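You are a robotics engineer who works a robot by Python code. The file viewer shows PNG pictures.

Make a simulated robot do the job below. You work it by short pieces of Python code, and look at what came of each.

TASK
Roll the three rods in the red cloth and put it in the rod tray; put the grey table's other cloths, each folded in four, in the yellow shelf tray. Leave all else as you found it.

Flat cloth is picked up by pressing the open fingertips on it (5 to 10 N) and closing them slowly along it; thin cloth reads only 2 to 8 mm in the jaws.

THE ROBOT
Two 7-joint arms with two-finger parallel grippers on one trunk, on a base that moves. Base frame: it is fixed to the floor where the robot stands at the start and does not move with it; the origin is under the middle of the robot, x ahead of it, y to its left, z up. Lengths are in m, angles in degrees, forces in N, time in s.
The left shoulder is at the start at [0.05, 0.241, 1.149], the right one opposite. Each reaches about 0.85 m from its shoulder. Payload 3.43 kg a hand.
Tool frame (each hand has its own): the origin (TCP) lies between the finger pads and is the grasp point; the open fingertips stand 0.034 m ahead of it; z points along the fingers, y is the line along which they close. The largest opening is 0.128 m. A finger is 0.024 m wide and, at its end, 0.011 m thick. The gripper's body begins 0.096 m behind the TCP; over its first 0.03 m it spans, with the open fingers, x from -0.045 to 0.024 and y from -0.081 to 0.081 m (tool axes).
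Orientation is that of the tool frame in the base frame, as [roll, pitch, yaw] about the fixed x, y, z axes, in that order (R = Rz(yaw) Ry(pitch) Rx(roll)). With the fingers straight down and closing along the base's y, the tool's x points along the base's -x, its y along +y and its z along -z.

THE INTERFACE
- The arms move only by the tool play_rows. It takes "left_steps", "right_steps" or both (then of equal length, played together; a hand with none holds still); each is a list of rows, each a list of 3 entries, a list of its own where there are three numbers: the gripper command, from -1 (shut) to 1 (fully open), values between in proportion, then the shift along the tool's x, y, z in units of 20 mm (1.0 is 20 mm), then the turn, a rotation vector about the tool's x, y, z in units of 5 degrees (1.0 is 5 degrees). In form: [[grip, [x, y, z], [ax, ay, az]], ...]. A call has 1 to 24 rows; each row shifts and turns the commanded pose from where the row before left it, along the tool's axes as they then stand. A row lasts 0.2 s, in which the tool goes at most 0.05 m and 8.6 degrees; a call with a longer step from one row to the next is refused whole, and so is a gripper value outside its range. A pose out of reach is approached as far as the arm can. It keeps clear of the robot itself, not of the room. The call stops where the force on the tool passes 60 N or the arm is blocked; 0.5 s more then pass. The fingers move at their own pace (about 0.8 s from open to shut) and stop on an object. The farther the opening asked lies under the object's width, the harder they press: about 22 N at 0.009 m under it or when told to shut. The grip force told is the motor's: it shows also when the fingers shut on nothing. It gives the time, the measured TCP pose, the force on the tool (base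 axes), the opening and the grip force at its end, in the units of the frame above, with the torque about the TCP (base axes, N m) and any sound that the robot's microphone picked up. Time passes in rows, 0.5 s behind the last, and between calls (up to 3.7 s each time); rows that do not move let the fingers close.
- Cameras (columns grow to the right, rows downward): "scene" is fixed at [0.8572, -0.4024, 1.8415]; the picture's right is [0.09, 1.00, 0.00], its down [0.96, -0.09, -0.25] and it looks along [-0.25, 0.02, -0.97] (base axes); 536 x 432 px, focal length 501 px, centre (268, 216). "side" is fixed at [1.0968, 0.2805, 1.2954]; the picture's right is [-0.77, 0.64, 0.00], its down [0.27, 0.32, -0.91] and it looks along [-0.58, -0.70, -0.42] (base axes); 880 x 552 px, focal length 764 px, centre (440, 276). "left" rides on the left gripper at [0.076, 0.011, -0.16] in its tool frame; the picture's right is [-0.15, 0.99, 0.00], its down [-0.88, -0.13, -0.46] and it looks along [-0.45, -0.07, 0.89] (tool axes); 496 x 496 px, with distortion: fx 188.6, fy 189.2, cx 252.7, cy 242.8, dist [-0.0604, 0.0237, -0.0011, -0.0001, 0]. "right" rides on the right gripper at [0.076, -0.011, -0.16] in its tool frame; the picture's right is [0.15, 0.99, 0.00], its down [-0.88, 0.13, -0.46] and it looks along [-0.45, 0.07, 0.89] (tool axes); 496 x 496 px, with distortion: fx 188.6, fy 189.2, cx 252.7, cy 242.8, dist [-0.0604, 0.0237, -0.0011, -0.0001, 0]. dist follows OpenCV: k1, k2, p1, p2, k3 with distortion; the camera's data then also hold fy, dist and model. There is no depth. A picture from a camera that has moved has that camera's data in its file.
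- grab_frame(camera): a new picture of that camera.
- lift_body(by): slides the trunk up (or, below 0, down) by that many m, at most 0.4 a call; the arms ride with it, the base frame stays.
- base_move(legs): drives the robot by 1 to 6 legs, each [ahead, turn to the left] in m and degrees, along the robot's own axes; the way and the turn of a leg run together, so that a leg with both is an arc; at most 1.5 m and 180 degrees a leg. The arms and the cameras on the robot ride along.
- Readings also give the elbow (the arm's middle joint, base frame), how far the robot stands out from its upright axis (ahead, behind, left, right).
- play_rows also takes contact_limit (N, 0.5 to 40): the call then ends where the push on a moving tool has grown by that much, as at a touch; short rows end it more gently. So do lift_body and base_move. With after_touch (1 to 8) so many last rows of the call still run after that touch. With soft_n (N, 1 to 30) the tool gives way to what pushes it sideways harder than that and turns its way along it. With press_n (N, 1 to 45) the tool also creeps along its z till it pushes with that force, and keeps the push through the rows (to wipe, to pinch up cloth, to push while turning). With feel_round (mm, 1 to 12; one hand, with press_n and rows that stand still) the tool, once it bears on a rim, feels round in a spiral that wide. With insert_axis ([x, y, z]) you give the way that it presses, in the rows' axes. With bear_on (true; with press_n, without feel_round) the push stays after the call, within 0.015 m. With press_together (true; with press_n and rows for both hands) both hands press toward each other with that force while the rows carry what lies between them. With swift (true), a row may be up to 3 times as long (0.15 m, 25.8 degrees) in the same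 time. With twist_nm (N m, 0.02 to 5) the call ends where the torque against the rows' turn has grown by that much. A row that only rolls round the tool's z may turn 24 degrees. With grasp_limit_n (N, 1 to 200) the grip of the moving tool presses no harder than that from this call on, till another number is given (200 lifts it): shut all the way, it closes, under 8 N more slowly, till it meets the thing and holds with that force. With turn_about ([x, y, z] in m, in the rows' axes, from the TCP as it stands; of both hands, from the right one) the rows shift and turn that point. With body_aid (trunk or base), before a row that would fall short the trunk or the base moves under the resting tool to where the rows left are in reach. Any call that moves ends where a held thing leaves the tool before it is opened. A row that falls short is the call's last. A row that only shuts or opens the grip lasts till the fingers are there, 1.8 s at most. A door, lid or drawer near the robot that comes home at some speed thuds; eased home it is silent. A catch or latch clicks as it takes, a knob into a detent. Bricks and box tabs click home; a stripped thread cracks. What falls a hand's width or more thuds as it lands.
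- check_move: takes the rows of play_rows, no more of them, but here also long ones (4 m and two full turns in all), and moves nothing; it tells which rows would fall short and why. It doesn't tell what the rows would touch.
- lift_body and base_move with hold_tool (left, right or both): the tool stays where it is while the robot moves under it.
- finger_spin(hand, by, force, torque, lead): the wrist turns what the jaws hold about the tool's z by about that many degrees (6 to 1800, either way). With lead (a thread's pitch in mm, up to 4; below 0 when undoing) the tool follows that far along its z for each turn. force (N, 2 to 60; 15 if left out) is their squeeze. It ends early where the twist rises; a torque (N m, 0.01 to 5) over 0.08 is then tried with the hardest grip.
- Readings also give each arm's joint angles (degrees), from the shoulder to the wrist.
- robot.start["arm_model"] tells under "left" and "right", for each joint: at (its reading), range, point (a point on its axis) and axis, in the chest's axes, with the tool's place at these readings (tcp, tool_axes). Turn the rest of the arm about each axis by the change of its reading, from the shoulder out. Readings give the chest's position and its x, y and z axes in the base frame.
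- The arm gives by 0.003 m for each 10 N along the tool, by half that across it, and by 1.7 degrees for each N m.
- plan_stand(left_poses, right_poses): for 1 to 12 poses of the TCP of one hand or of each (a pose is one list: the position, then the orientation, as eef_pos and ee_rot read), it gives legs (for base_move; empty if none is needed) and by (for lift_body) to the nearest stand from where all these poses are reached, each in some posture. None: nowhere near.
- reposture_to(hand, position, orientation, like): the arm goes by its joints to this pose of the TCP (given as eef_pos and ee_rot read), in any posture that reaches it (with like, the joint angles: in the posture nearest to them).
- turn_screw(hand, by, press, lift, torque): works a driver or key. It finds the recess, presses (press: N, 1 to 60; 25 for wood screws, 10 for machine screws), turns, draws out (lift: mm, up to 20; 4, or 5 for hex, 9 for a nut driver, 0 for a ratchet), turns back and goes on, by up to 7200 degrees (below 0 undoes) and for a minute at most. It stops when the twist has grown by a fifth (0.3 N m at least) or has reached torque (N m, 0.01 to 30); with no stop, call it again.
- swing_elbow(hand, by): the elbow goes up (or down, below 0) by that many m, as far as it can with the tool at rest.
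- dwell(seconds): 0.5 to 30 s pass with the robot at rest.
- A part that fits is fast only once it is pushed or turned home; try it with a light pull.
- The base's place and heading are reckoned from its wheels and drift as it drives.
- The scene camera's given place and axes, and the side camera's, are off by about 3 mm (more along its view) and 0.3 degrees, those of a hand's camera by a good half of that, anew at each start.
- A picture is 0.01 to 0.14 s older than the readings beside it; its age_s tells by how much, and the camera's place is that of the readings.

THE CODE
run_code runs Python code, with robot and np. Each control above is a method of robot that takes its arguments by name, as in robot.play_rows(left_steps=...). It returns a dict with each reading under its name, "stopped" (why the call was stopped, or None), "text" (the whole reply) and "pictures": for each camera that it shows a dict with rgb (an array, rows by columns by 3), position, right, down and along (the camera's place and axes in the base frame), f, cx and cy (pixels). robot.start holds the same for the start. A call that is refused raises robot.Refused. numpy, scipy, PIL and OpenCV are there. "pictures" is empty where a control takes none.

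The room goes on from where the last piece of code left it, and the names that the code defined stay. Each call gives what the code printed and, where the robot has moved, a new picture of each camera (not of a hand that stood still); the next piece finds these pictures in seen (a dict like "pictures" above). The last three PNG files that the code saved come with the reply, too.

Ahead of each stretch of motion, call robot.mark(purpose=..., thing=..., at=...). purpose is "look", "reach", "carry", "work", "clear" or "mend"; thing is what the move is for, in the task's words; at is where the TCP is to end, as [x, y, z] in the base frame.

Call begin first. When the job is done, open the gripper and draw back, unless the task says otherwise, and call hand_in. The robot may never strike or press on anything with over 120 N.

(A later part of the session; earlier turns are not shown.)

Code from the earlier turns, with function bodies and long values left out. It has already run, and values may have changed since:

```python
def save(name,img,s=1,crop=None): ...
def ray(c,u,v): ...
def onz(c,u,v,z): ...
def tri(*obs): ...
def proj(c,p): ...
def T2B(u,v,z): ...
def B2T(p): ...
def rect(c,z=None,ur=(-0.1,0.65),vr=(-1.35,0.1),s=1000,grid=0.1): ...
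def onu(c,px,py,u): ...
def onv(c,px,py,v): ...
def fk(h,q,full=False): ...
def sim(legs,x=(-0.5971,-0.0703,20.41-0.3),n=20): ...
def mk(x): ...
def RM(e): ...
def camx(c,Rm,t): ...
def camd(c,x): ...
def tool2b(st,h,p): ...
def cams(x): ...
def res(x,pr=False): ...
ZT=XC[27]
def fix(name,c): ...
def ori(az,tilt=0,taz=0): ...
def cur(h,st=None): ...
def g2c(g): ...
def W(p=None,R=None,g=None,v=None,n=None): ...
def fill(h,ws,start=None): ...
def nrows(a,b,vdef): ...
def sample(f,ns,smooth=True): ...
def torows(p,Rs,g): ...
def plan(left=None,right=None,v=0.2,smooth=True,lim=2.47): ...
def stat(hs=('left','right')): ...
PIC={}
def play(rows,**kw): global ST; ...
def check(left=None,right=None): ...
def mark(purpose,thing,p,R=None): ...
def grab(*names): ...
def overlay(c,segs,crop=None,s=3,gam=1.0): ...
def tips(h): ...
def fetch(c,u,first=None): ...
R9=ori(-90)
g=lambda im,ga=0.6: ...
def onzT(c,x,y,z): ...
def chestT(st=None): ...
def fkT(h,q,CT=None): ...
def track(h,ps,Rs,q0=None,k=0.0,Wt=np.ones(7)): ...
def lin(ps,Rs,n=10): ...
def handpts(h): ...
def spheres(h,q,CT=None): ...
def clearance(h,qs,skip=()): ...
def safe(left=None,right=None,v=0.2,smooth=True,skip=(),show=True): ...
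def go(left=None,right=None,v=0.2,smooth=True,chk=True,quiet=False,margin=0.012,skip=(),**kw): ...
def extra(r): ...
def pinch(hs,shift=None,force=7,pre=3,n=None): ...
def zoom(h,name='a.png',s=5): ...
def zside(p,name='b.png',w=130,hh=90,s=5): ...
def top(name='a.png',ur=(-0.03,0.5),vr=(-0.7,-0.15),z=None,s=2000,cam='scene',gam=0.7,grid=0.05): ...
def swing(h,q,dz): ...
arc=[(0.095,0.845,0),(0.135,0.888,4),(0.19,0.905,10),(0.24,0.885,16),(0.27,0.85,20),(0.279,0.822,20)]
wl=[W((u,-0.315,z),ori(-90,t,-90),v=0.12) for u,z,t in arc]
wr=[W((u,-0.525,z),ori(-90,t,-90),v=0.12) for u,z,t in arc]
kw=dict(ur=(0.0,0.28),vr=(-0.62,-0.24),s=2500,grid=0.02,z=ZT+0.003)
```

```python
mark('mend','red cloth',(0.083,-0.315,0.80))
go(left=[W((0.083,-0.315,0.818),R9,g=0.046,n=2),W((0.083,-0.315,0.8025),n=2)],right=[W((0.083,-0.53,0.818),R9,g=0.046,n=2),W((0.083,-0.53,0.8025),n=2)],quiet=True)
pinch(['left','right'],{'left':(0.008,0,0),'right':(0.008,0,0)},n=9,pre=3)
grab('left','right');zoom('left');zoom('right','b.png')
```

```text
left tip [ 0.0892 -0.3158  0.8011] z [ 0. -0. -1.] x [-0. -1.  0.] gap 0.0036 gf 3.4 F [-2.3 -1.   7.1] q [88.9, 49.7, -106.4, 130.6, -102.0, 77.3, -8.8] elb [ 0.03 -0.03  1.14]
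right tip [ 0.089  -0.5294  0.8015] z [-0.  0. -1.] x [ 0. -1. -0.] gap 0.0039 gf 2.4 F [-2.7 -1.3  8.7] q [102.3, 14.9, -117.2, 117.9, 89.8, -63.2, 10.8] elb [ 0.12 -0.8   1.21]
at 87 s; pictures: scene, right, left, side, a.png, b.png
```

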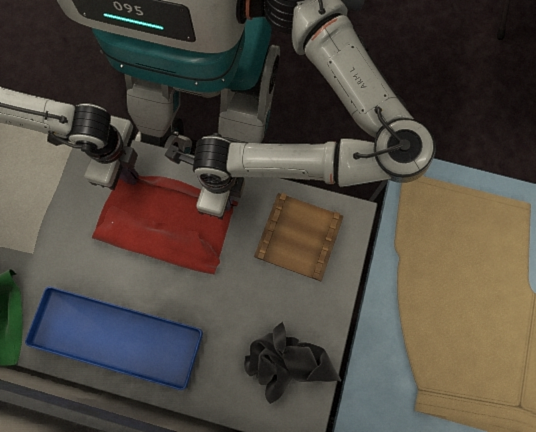

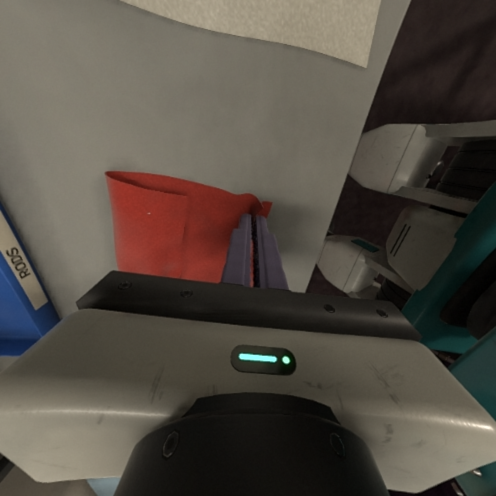

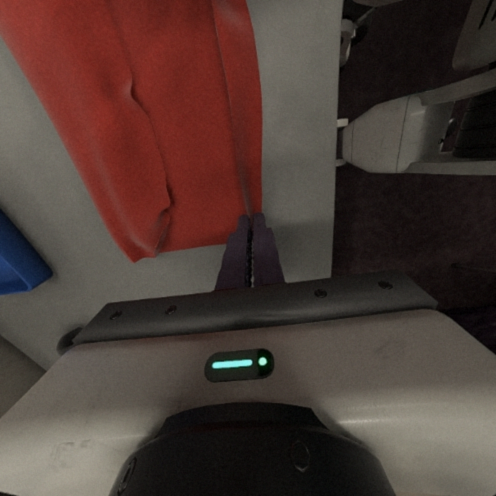

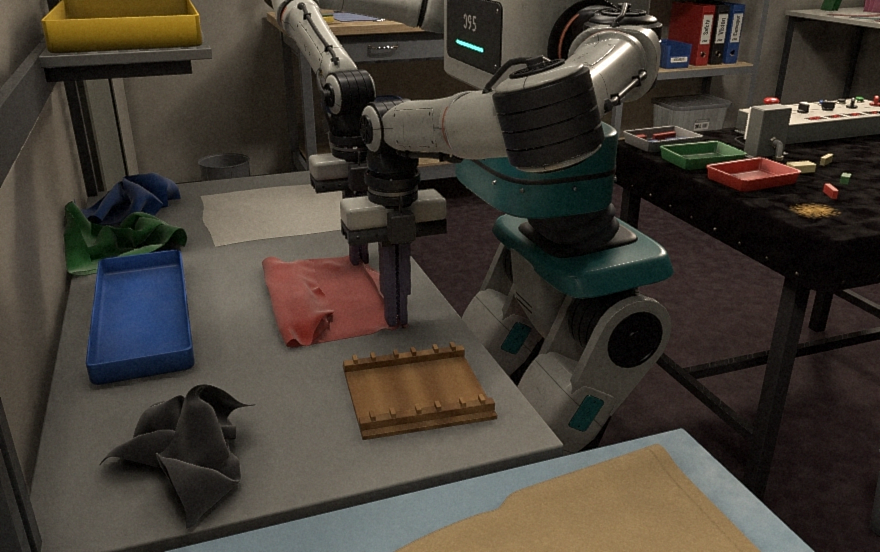

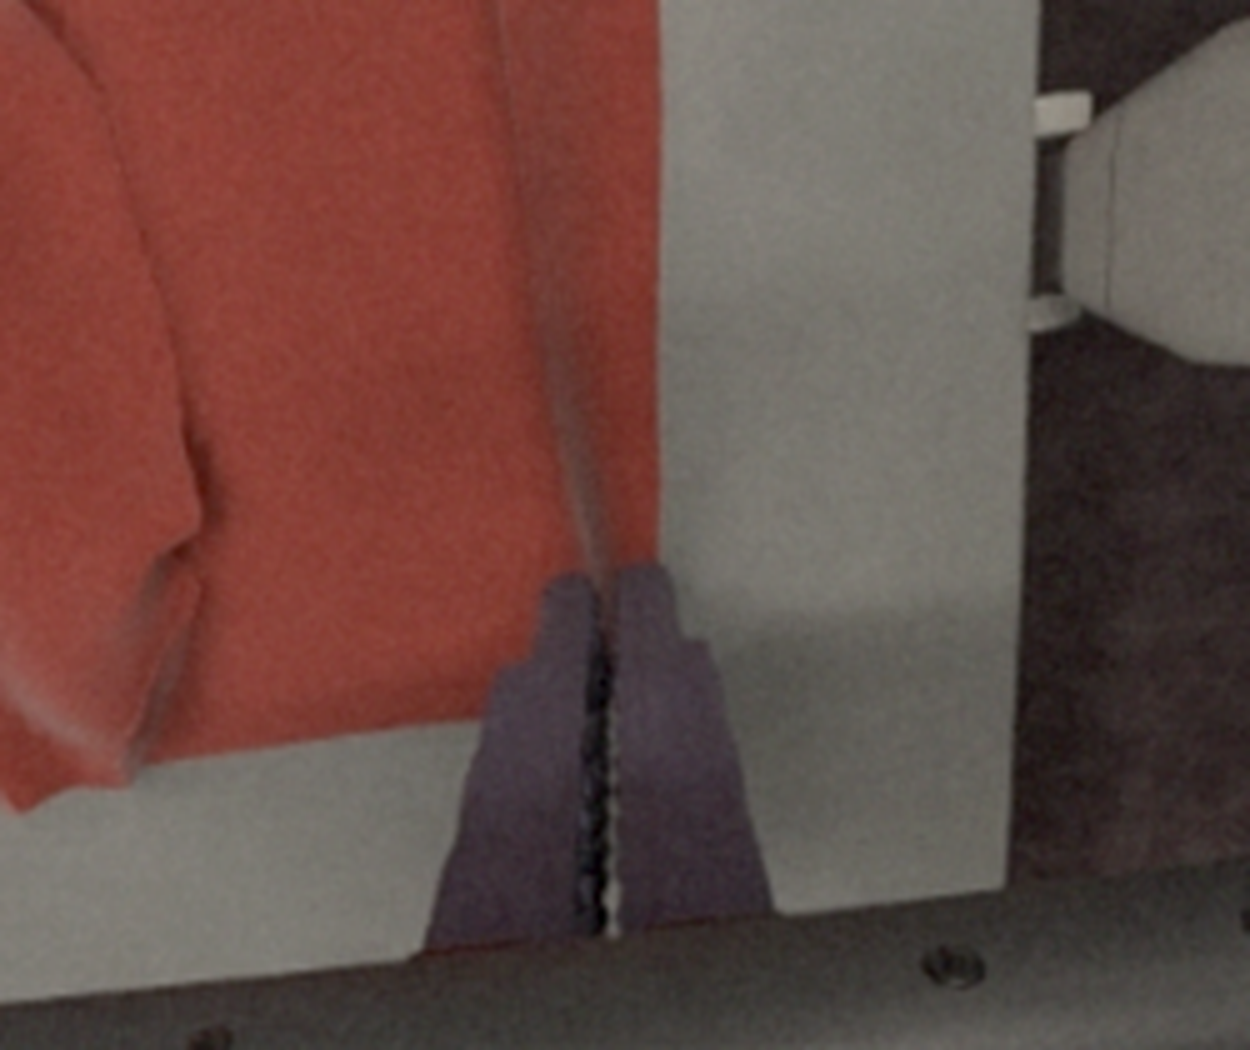

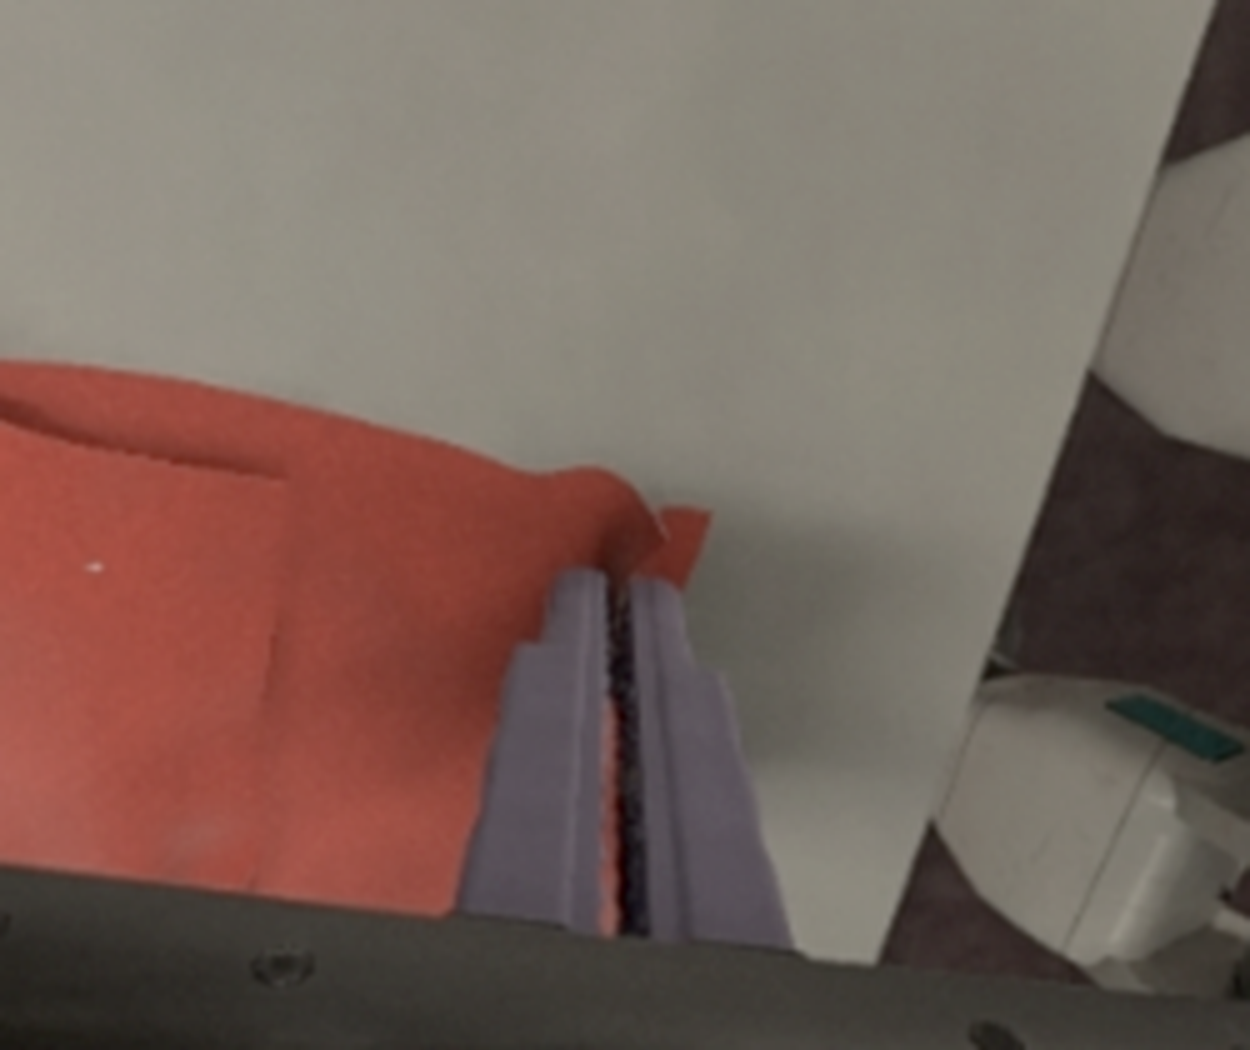

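```python
arc=[(0.10,0.84,0),(0.135,0.878,6),(0.185,0.893,14),(0.228,0.876,22),(0.252,0.848,27),(0.261,0.822,28)]
wl=[W((u,-0.316,z),ori(-90,t,-115),v=0.11) for u,z,t in arc];wr=[W((u,-0.529,z),ori(-90,t,-115),v=0.11) for u,z,t in arc]
ex=lambda v:[W((0.295,v,0.815)),W((0.295,v+0.02,0.86))]
print(safe(wl+ex(-0.316),wr+ex(-0.529)));check(wl+ex(-0.316),wr+ex(-0.529))
mark('work','red cloth',(0.261,-0.316,0.822))
go([W(n=1)]+wl,[W(n=1)]+wr)
grab('left','right','side','scene');zoom('right');zside((0.22,-0.42,0.82));top('c.png')
```

```text
left 17 rows; end q [ 84.  38. -89.  63. -65.  86. -68.] elbow [ 0.07 -0.08  1.12] {}
right 17 rows; end q [  91.  -23. -113.   23.   99. -108.  -48.] elbow [ 0.1  -0.6   1.15] {'shelf': (0.052, 10, 'arm')}
{'left': {}, 'right': {'shelf': (0.052, 10, 'arm')}}
right hand would fall short: row 6, 7, 8 (row 6: the arm would meet the robot's body; short by 0.006 m and 0.0 degrees; no clear posture reaches the last pose from here; it does with the base 0.1 m ahead and 0.0 to the left; it does with the tool turned by [-9.0, -26.0, 13.0] degrees about the base axes; with body_aid the robot looks for a place from which the rows are in reach)
left tip [ 0.262  -0.3145  0.8177] z [-0.19 -0.42 -0.88] x [ 0.04 -0.9   0.42] gap 0.0022 gf 21.7 F [-0.6 -1.1 -0.3] q [80.3, 41.9, -91.4, 74.2, -66.7, 78.1, -63.3] elb [ 0.05 -0.06  1.11]
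right tip [ 0.2623 -0.5294  0.8191] z [-0.19 -0.43 -0.88] x [ 0.04 -0.9   0.43] gap 0.0022 gf 22.0 F [-0.8 -0.3  0.3] q [86.2, -17.6, -111.4, 32.0, 97.6, -103.3, -40.5] elb [ 0.11 -0.62  1.12]
at 91 s; pictures: scene, right, left, side, a.png, b.png, c.png
```

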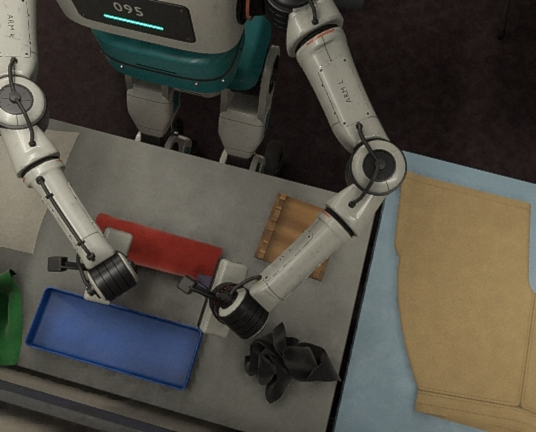

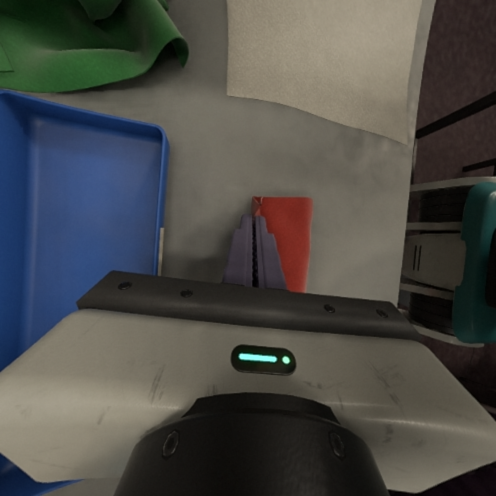

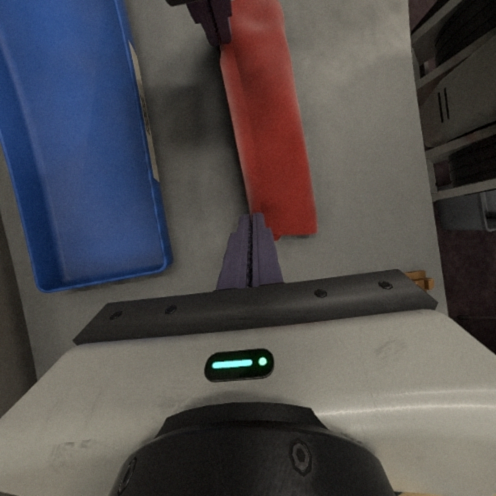

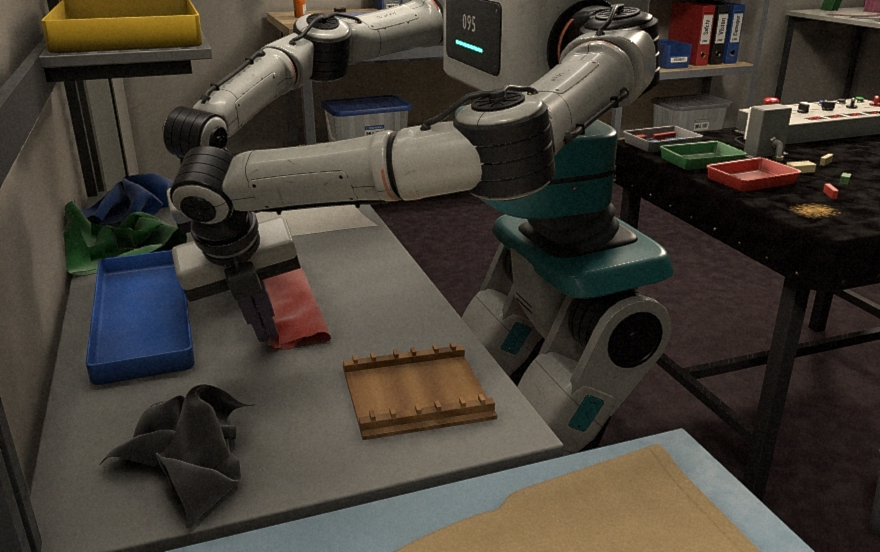

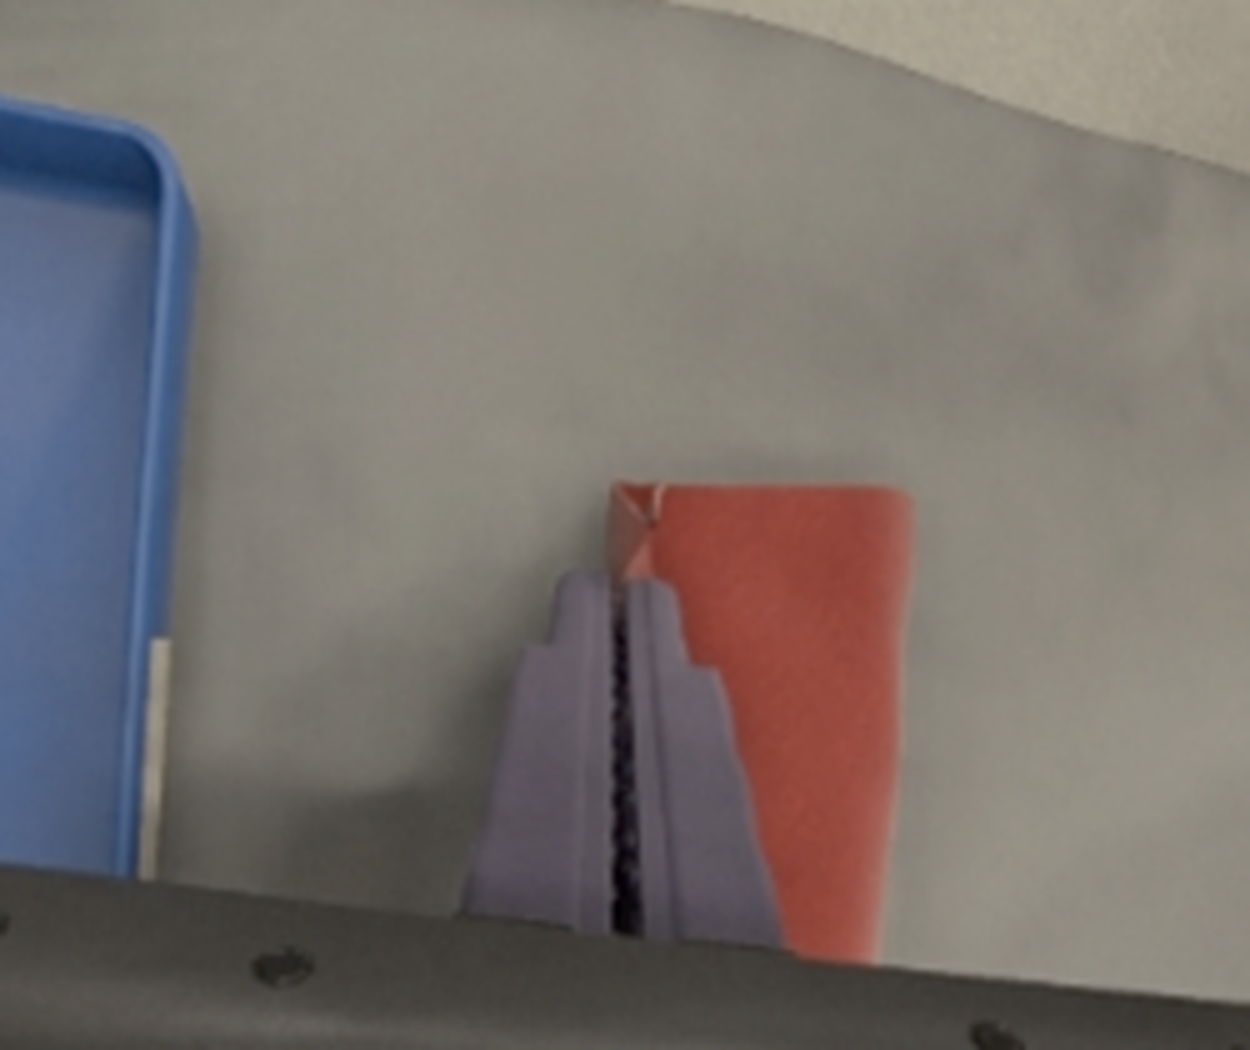

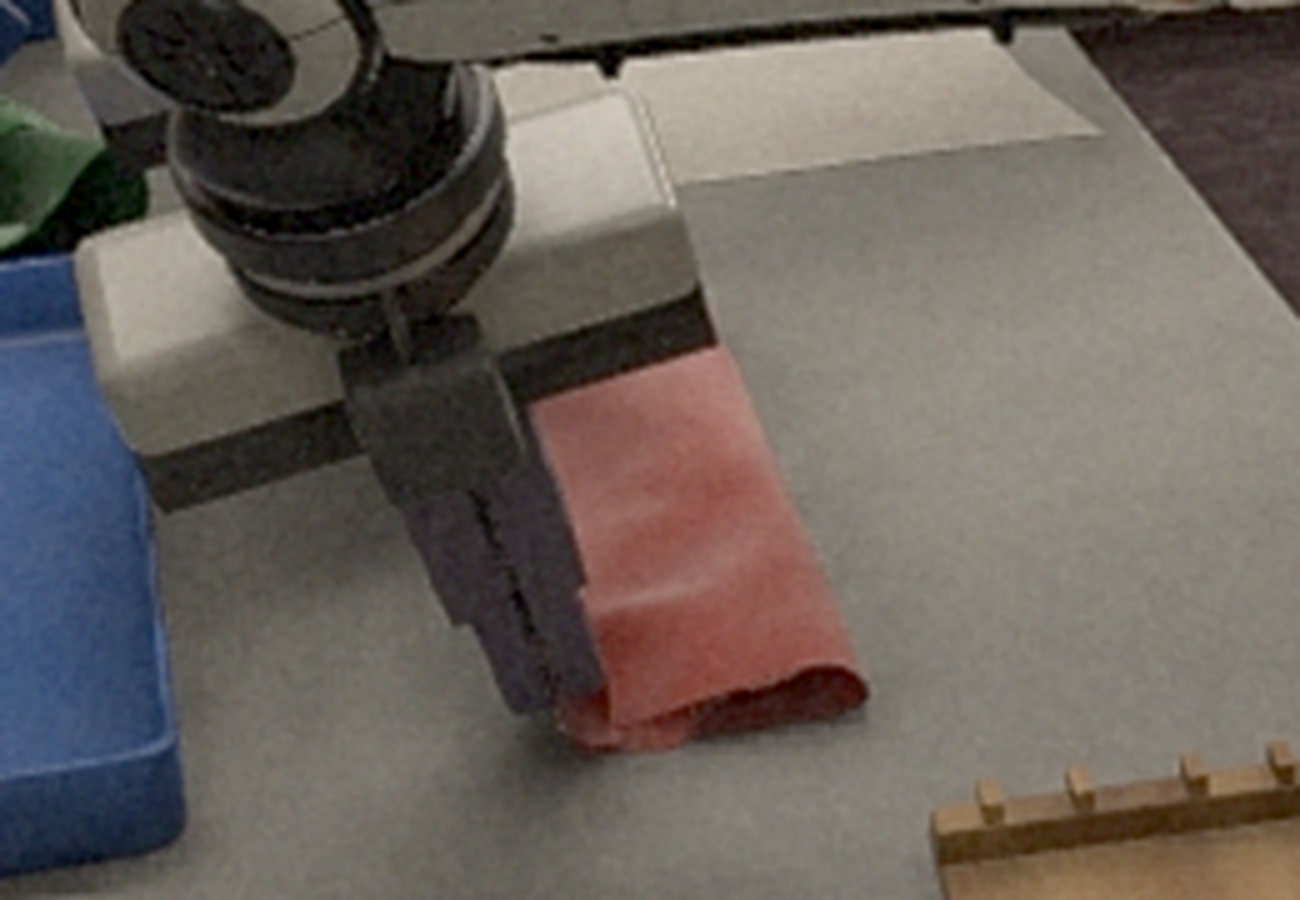

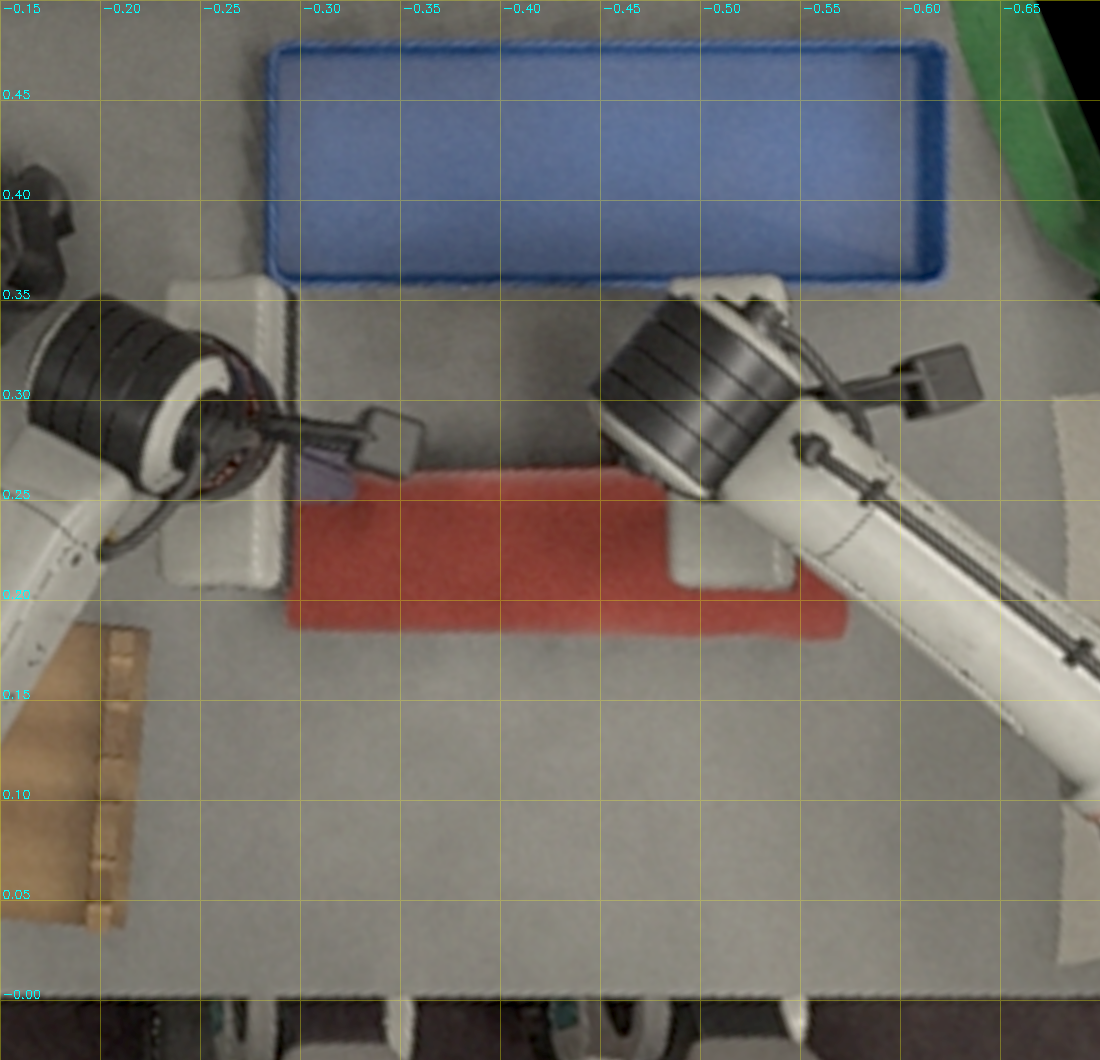

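```python
mark('clear','red cloth',(0.30,-0.316,0.86))
R20=ori(-90,21,-90)
def seq(v): return [W((0.264,v,0.818),ori(-90,27,-110),g=0.02,n=2),W((0.285,v,0.815),ori(-90,23,-98),n=2),W((0.308,v,0.815),ori(-90,22,-86),n=2),W((0.31,v+0.005,0.845),R20,n=2)]
wl=seq(-0.315)+[W((0.28,-0.30,0.875),ori(-90,12,-90),g=0.06),W((0.25,-0.30,0.885),ori(-90,5,-90),g=0.085)]
wr=seq(-0.529)+[W((0.21,-0.54,0.885),ori(-90,12,-90)),W((0.10,-0.68,0.90),R9,g=0.046)]
safe(wl,wr);go(wl,wr)
grab('left','right','side','scene');zside((0.22,-0.42,0.82));top('c.png')
```

```text
left 16 rows; end q [ 94.  44. -94.  97. -84.  84. -38.] elbow [ 0.05 -0.05  1.16] {}
right 16 rows; end q [ 96.  53. -92. 132.  95. -89. -10.] elbow [ 0.03 -0.97  1.17] {'shelf': (0.037, 8, 'arm'), 'ytray': (0.05, 8, 'arm')}
left tip [ 0.2513 -0.299   0.8848] z [-0.01 -0.09 -1.  ] x [ 0.01 -1.    0.09] gap 0.0854 gf 0.0 F [-1.   0.4  0.1] q [96.3, 43.4, -98.0, 96.0, -82.3, 82.2, -38.8] elb [ 0.05 -0.05  1.17]
right tip [ 0.1013 -0.68    0.9008] z [-0. -0. -1.] x [ 0. -1. -0.] gap 0.0462 gf 0.0 F [-0.4 -0.5 -0.8] q [103.9, 52.5, -100.6, 131.8, 96.7, -84.8, -11.3] elb [ 0.02 -0.97  1.2 ]
at 94 s; pictures: scene, right, left, side, b.png, c.png
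```

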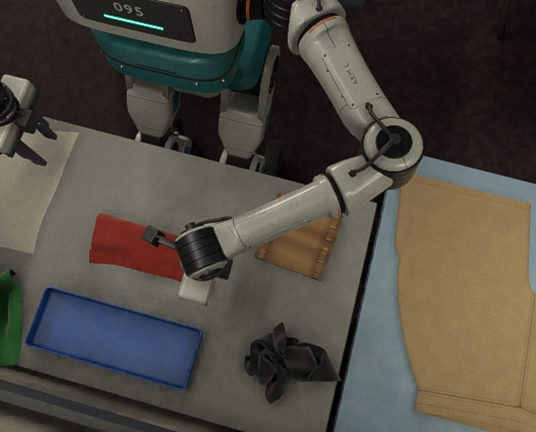

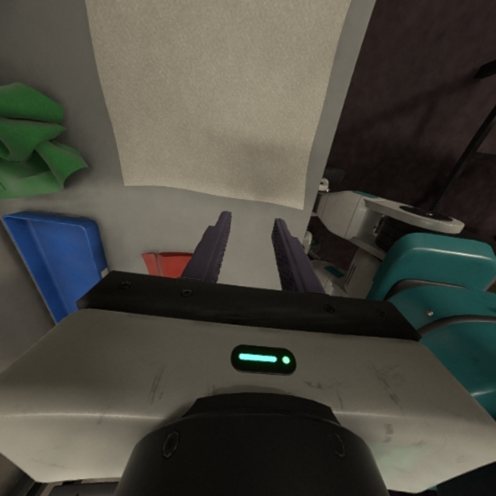

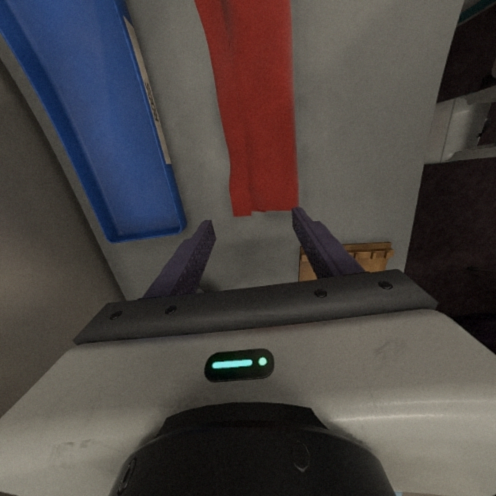

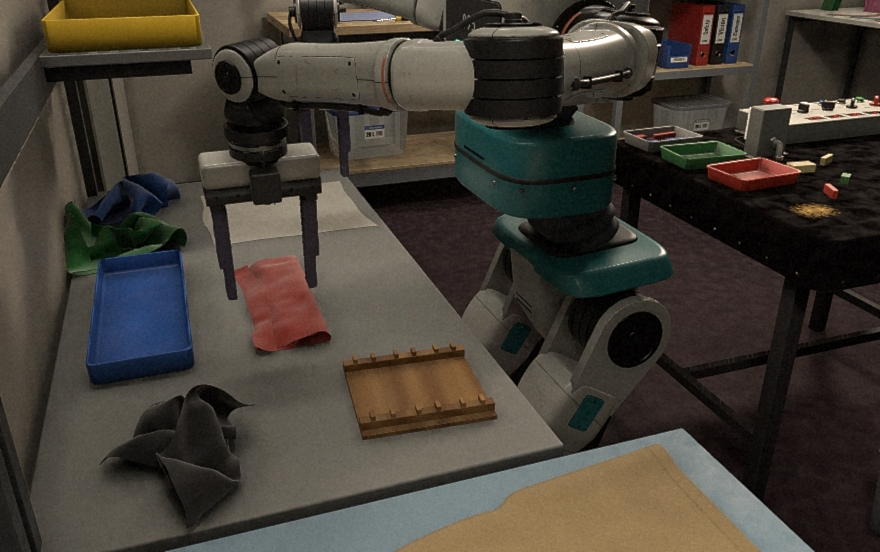

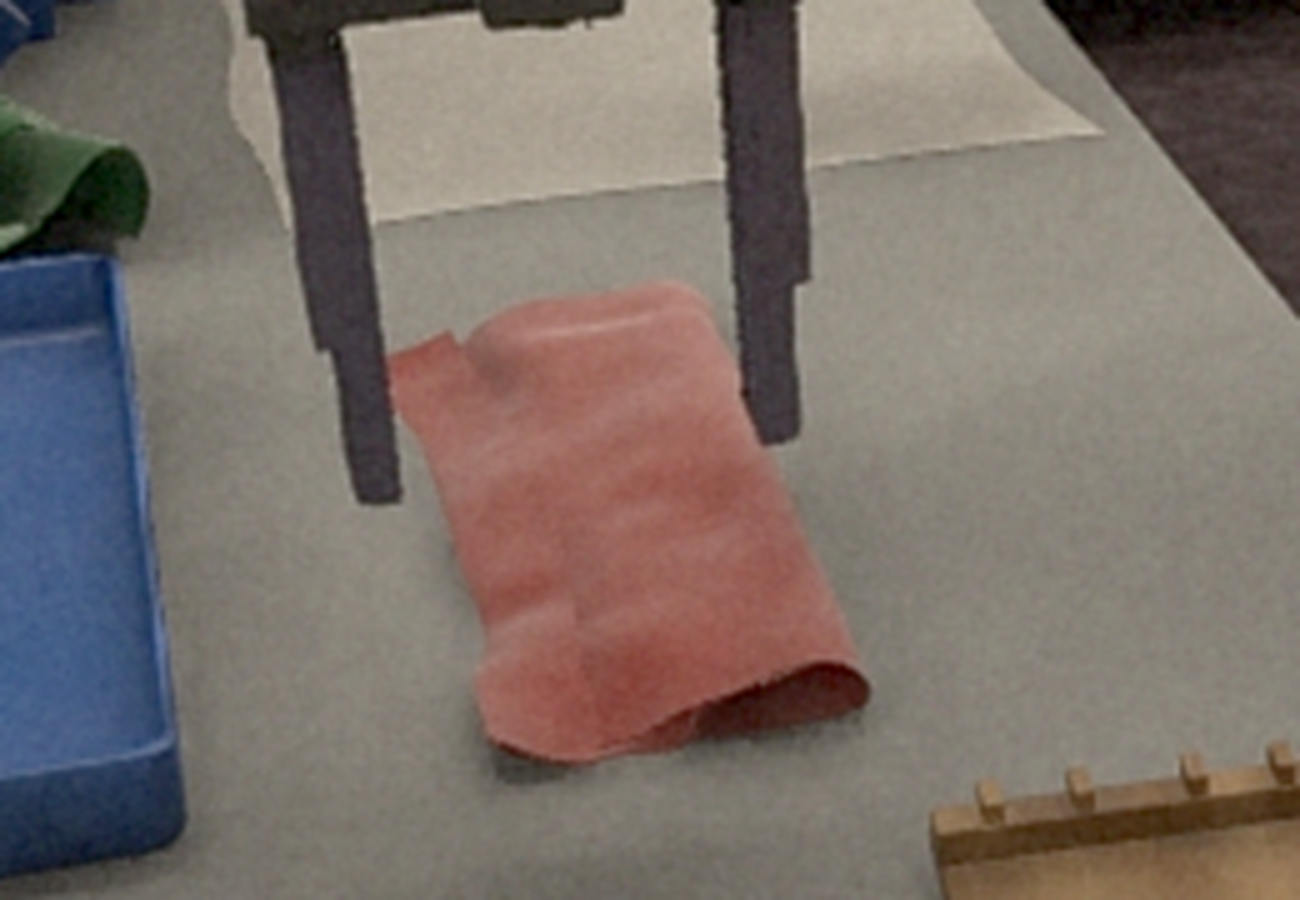

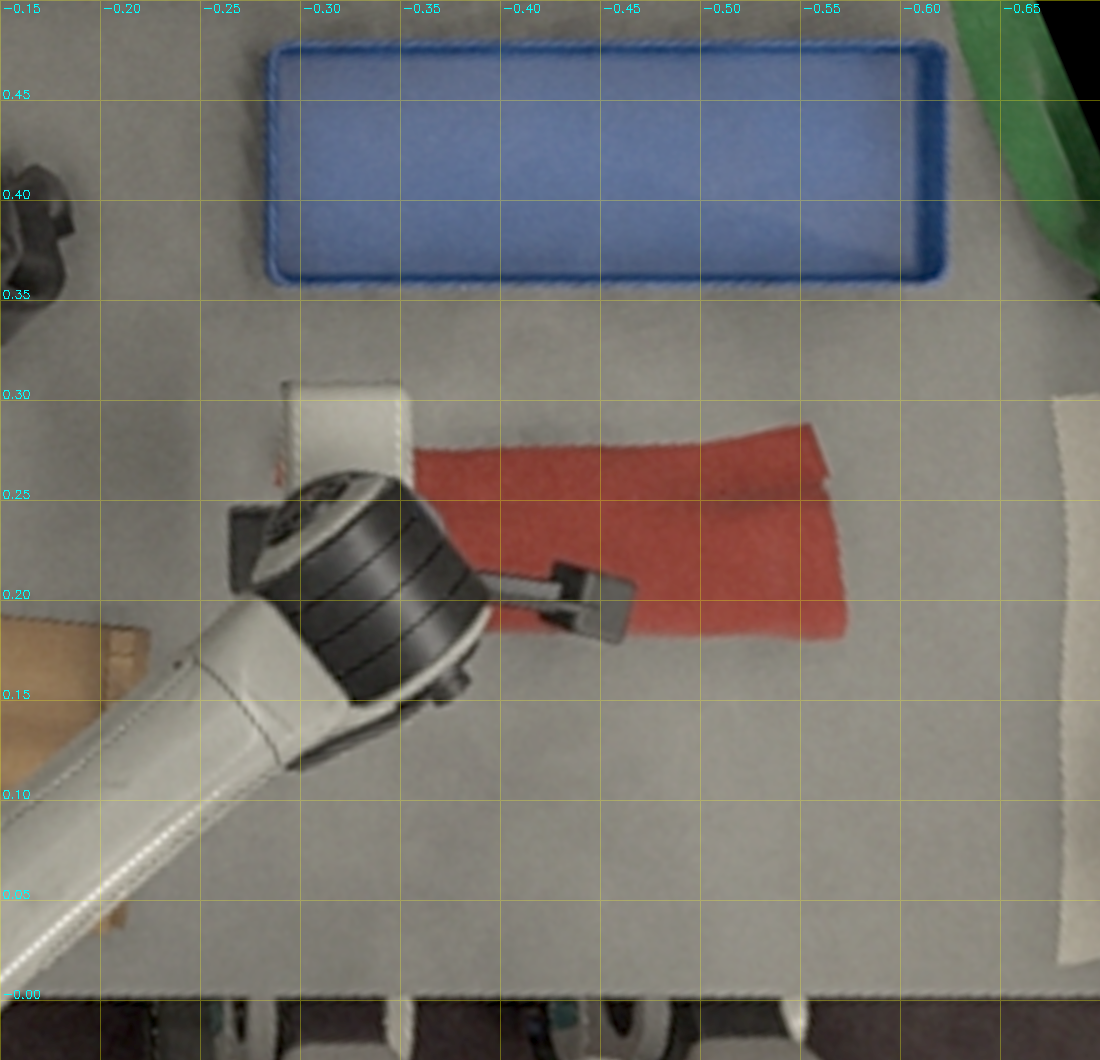

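```python
mark('reach','red cloth with the rods',(0.217,-0.432,0.803))
go(left=[W((0.222,-0.41,0.865),R9,g=0.082),W((0.217,-0.432,0.835),v=0.1),W((0.217,-0.432,0.803),v=0.06)],quiet=True)
go(left=[W(g=0.064,n=1),W(g=0.0,n=1)])
grab('left','side');zoom('left');zside((0.22,-0.42,0.82))
```

```text
left tip [ 0.2166 -0.4328  0.8046] z [ 0.  0. -1.] x [-0. -1. -0.] gap 0.0286 gf 22.1 F [-2.2  0.5  2.6] q [90.2, 20.7, -103.7, 94.2, -91.0, 76.5, -17.2] elb [ 0.11 -0.16  1.14]
at 104 s; pictures: scene, left, side, a.png, b.png
```

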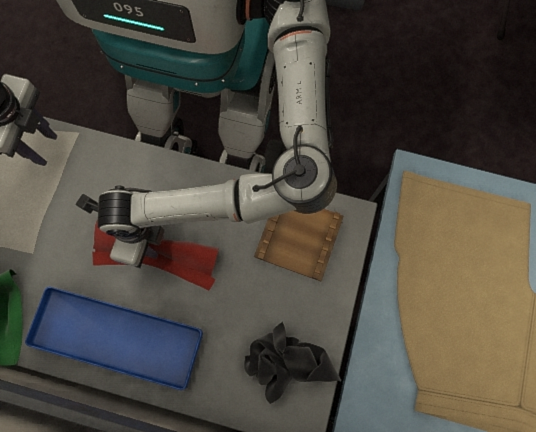

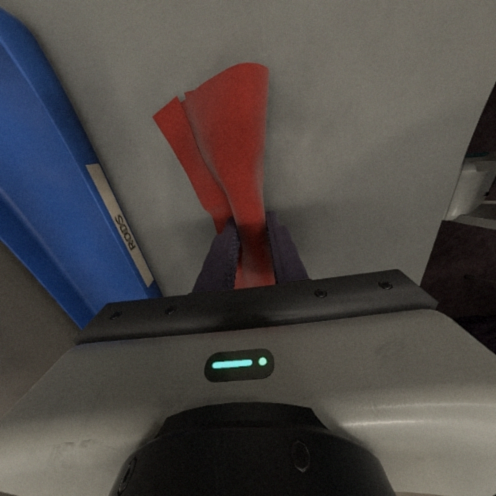

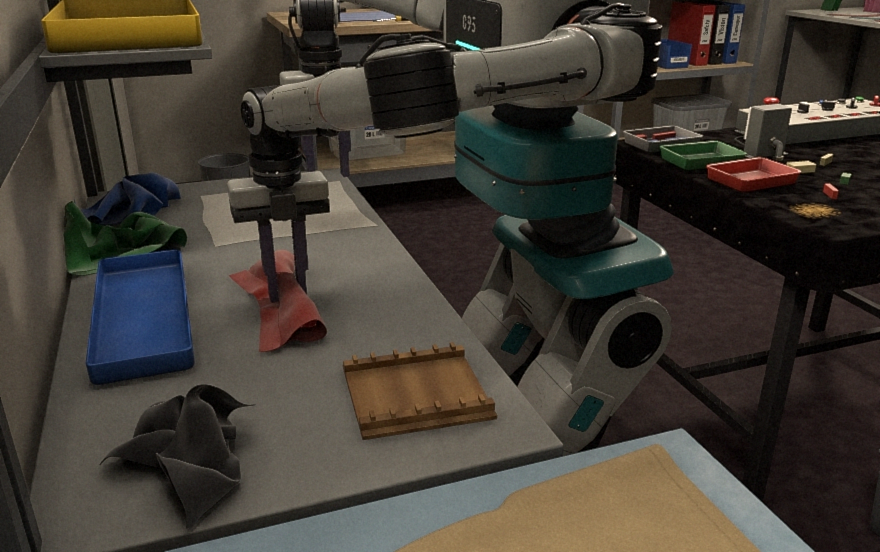

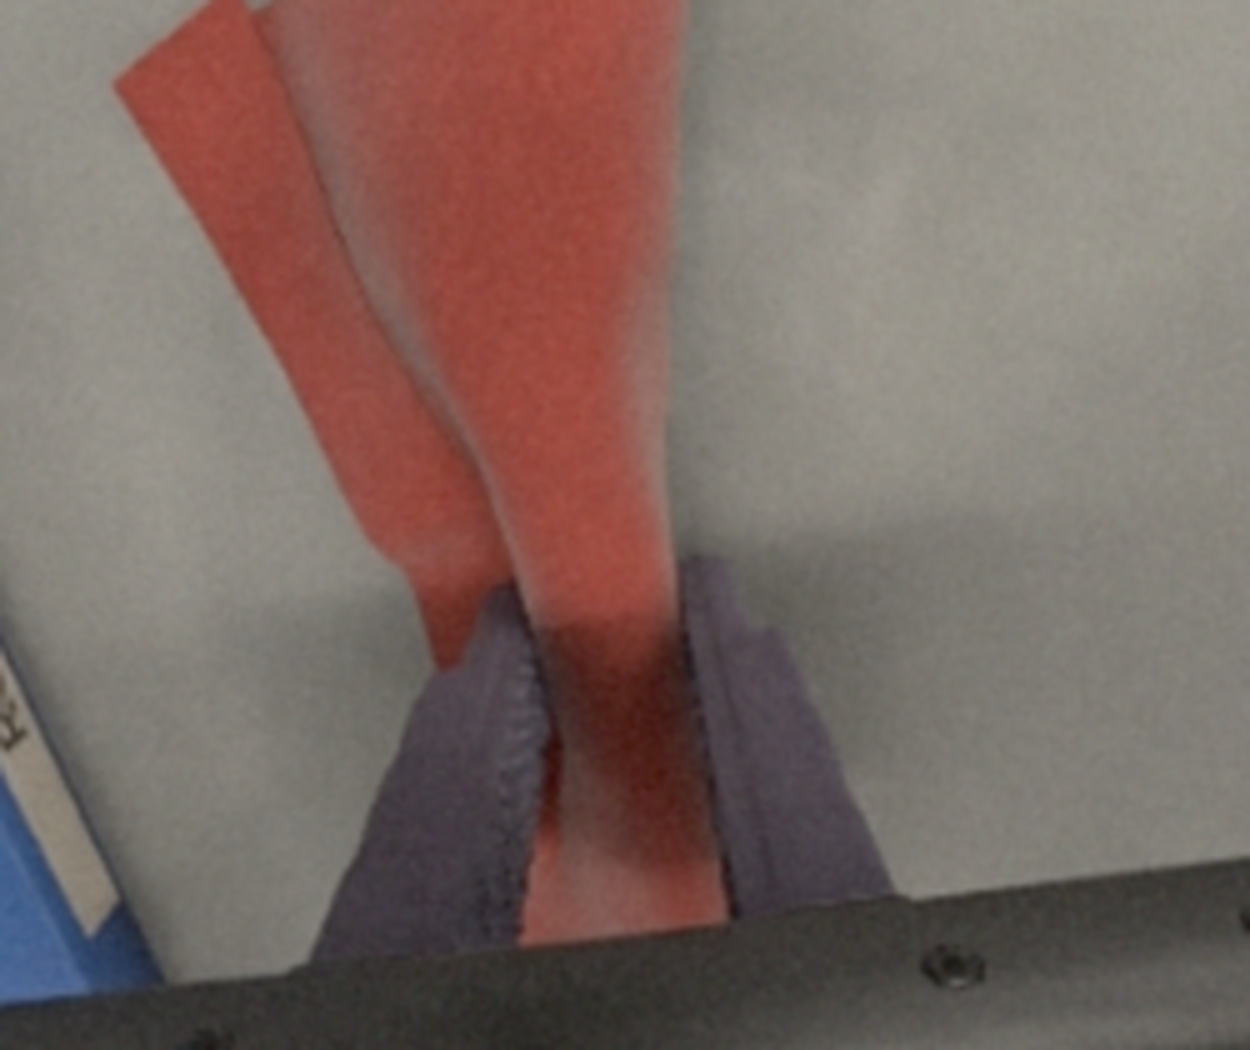

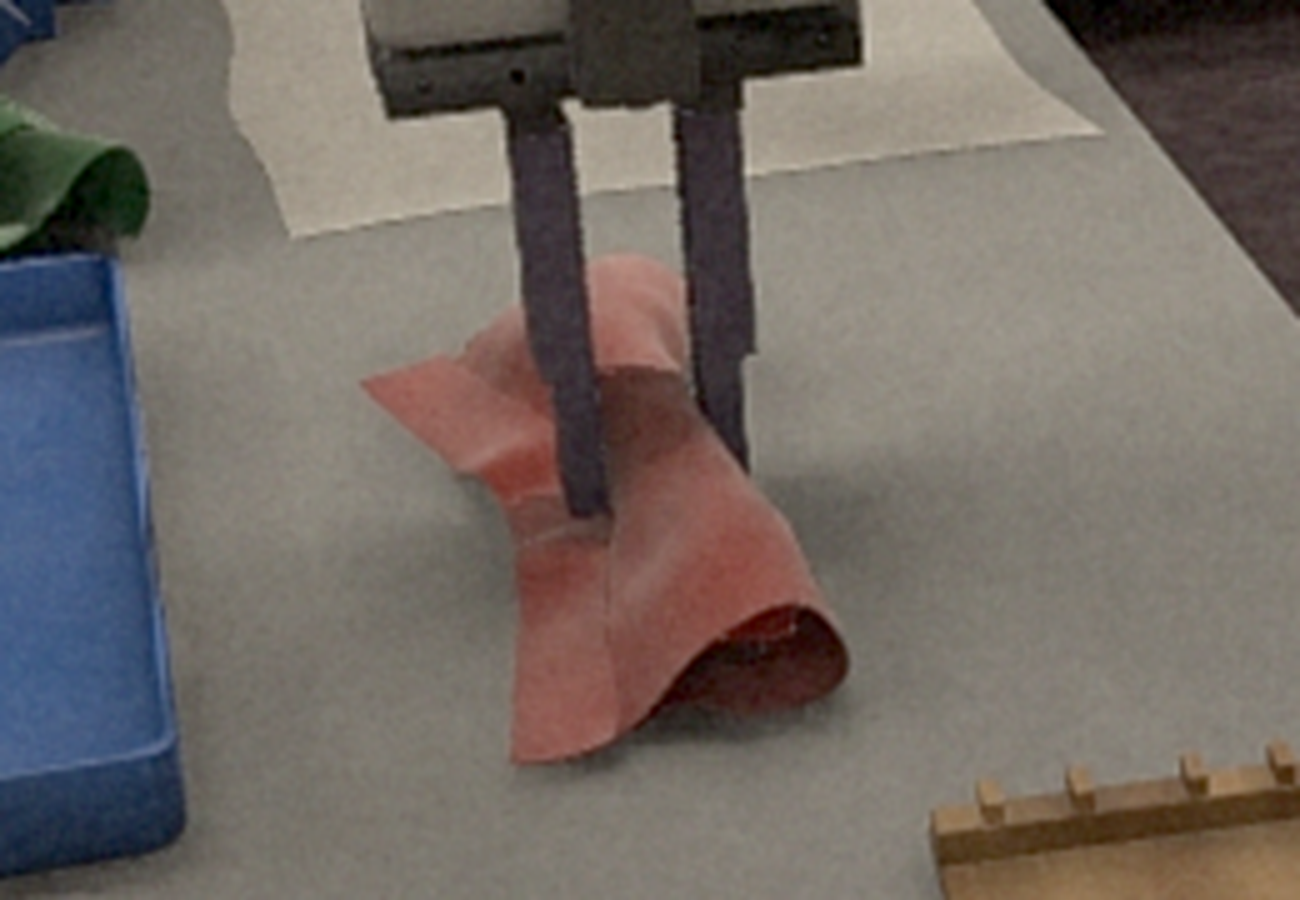

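```python
mark('carry','red cloth with the rods',(0.425,-0.444,0.806),ori(-90,9,0))
go(left=[W((0.219,-0.433,0.825),v=0.05),W((0.25,-0.437,0.842),v=0.08),W((0.29,-0.44,0.842),v=0.08)])
grab('left','side');zoom('left');zside((0.3,-0.42,0.83))
```

```text
left tip [ 0.2893 -0.4395  0.8401] z [-0.  0. -1.] x [-0. -1. -0.] gap 0.0171 gf 20.4 F [-2.3  0.8 -2.8] q [91.7, 14.2, -99.9, 74.6, -85.9, 81.3, -31.0] elb [ 0.12 -0.2   1.15]
at 107 s; pictures: scene, left, side, a.png, b.png
```

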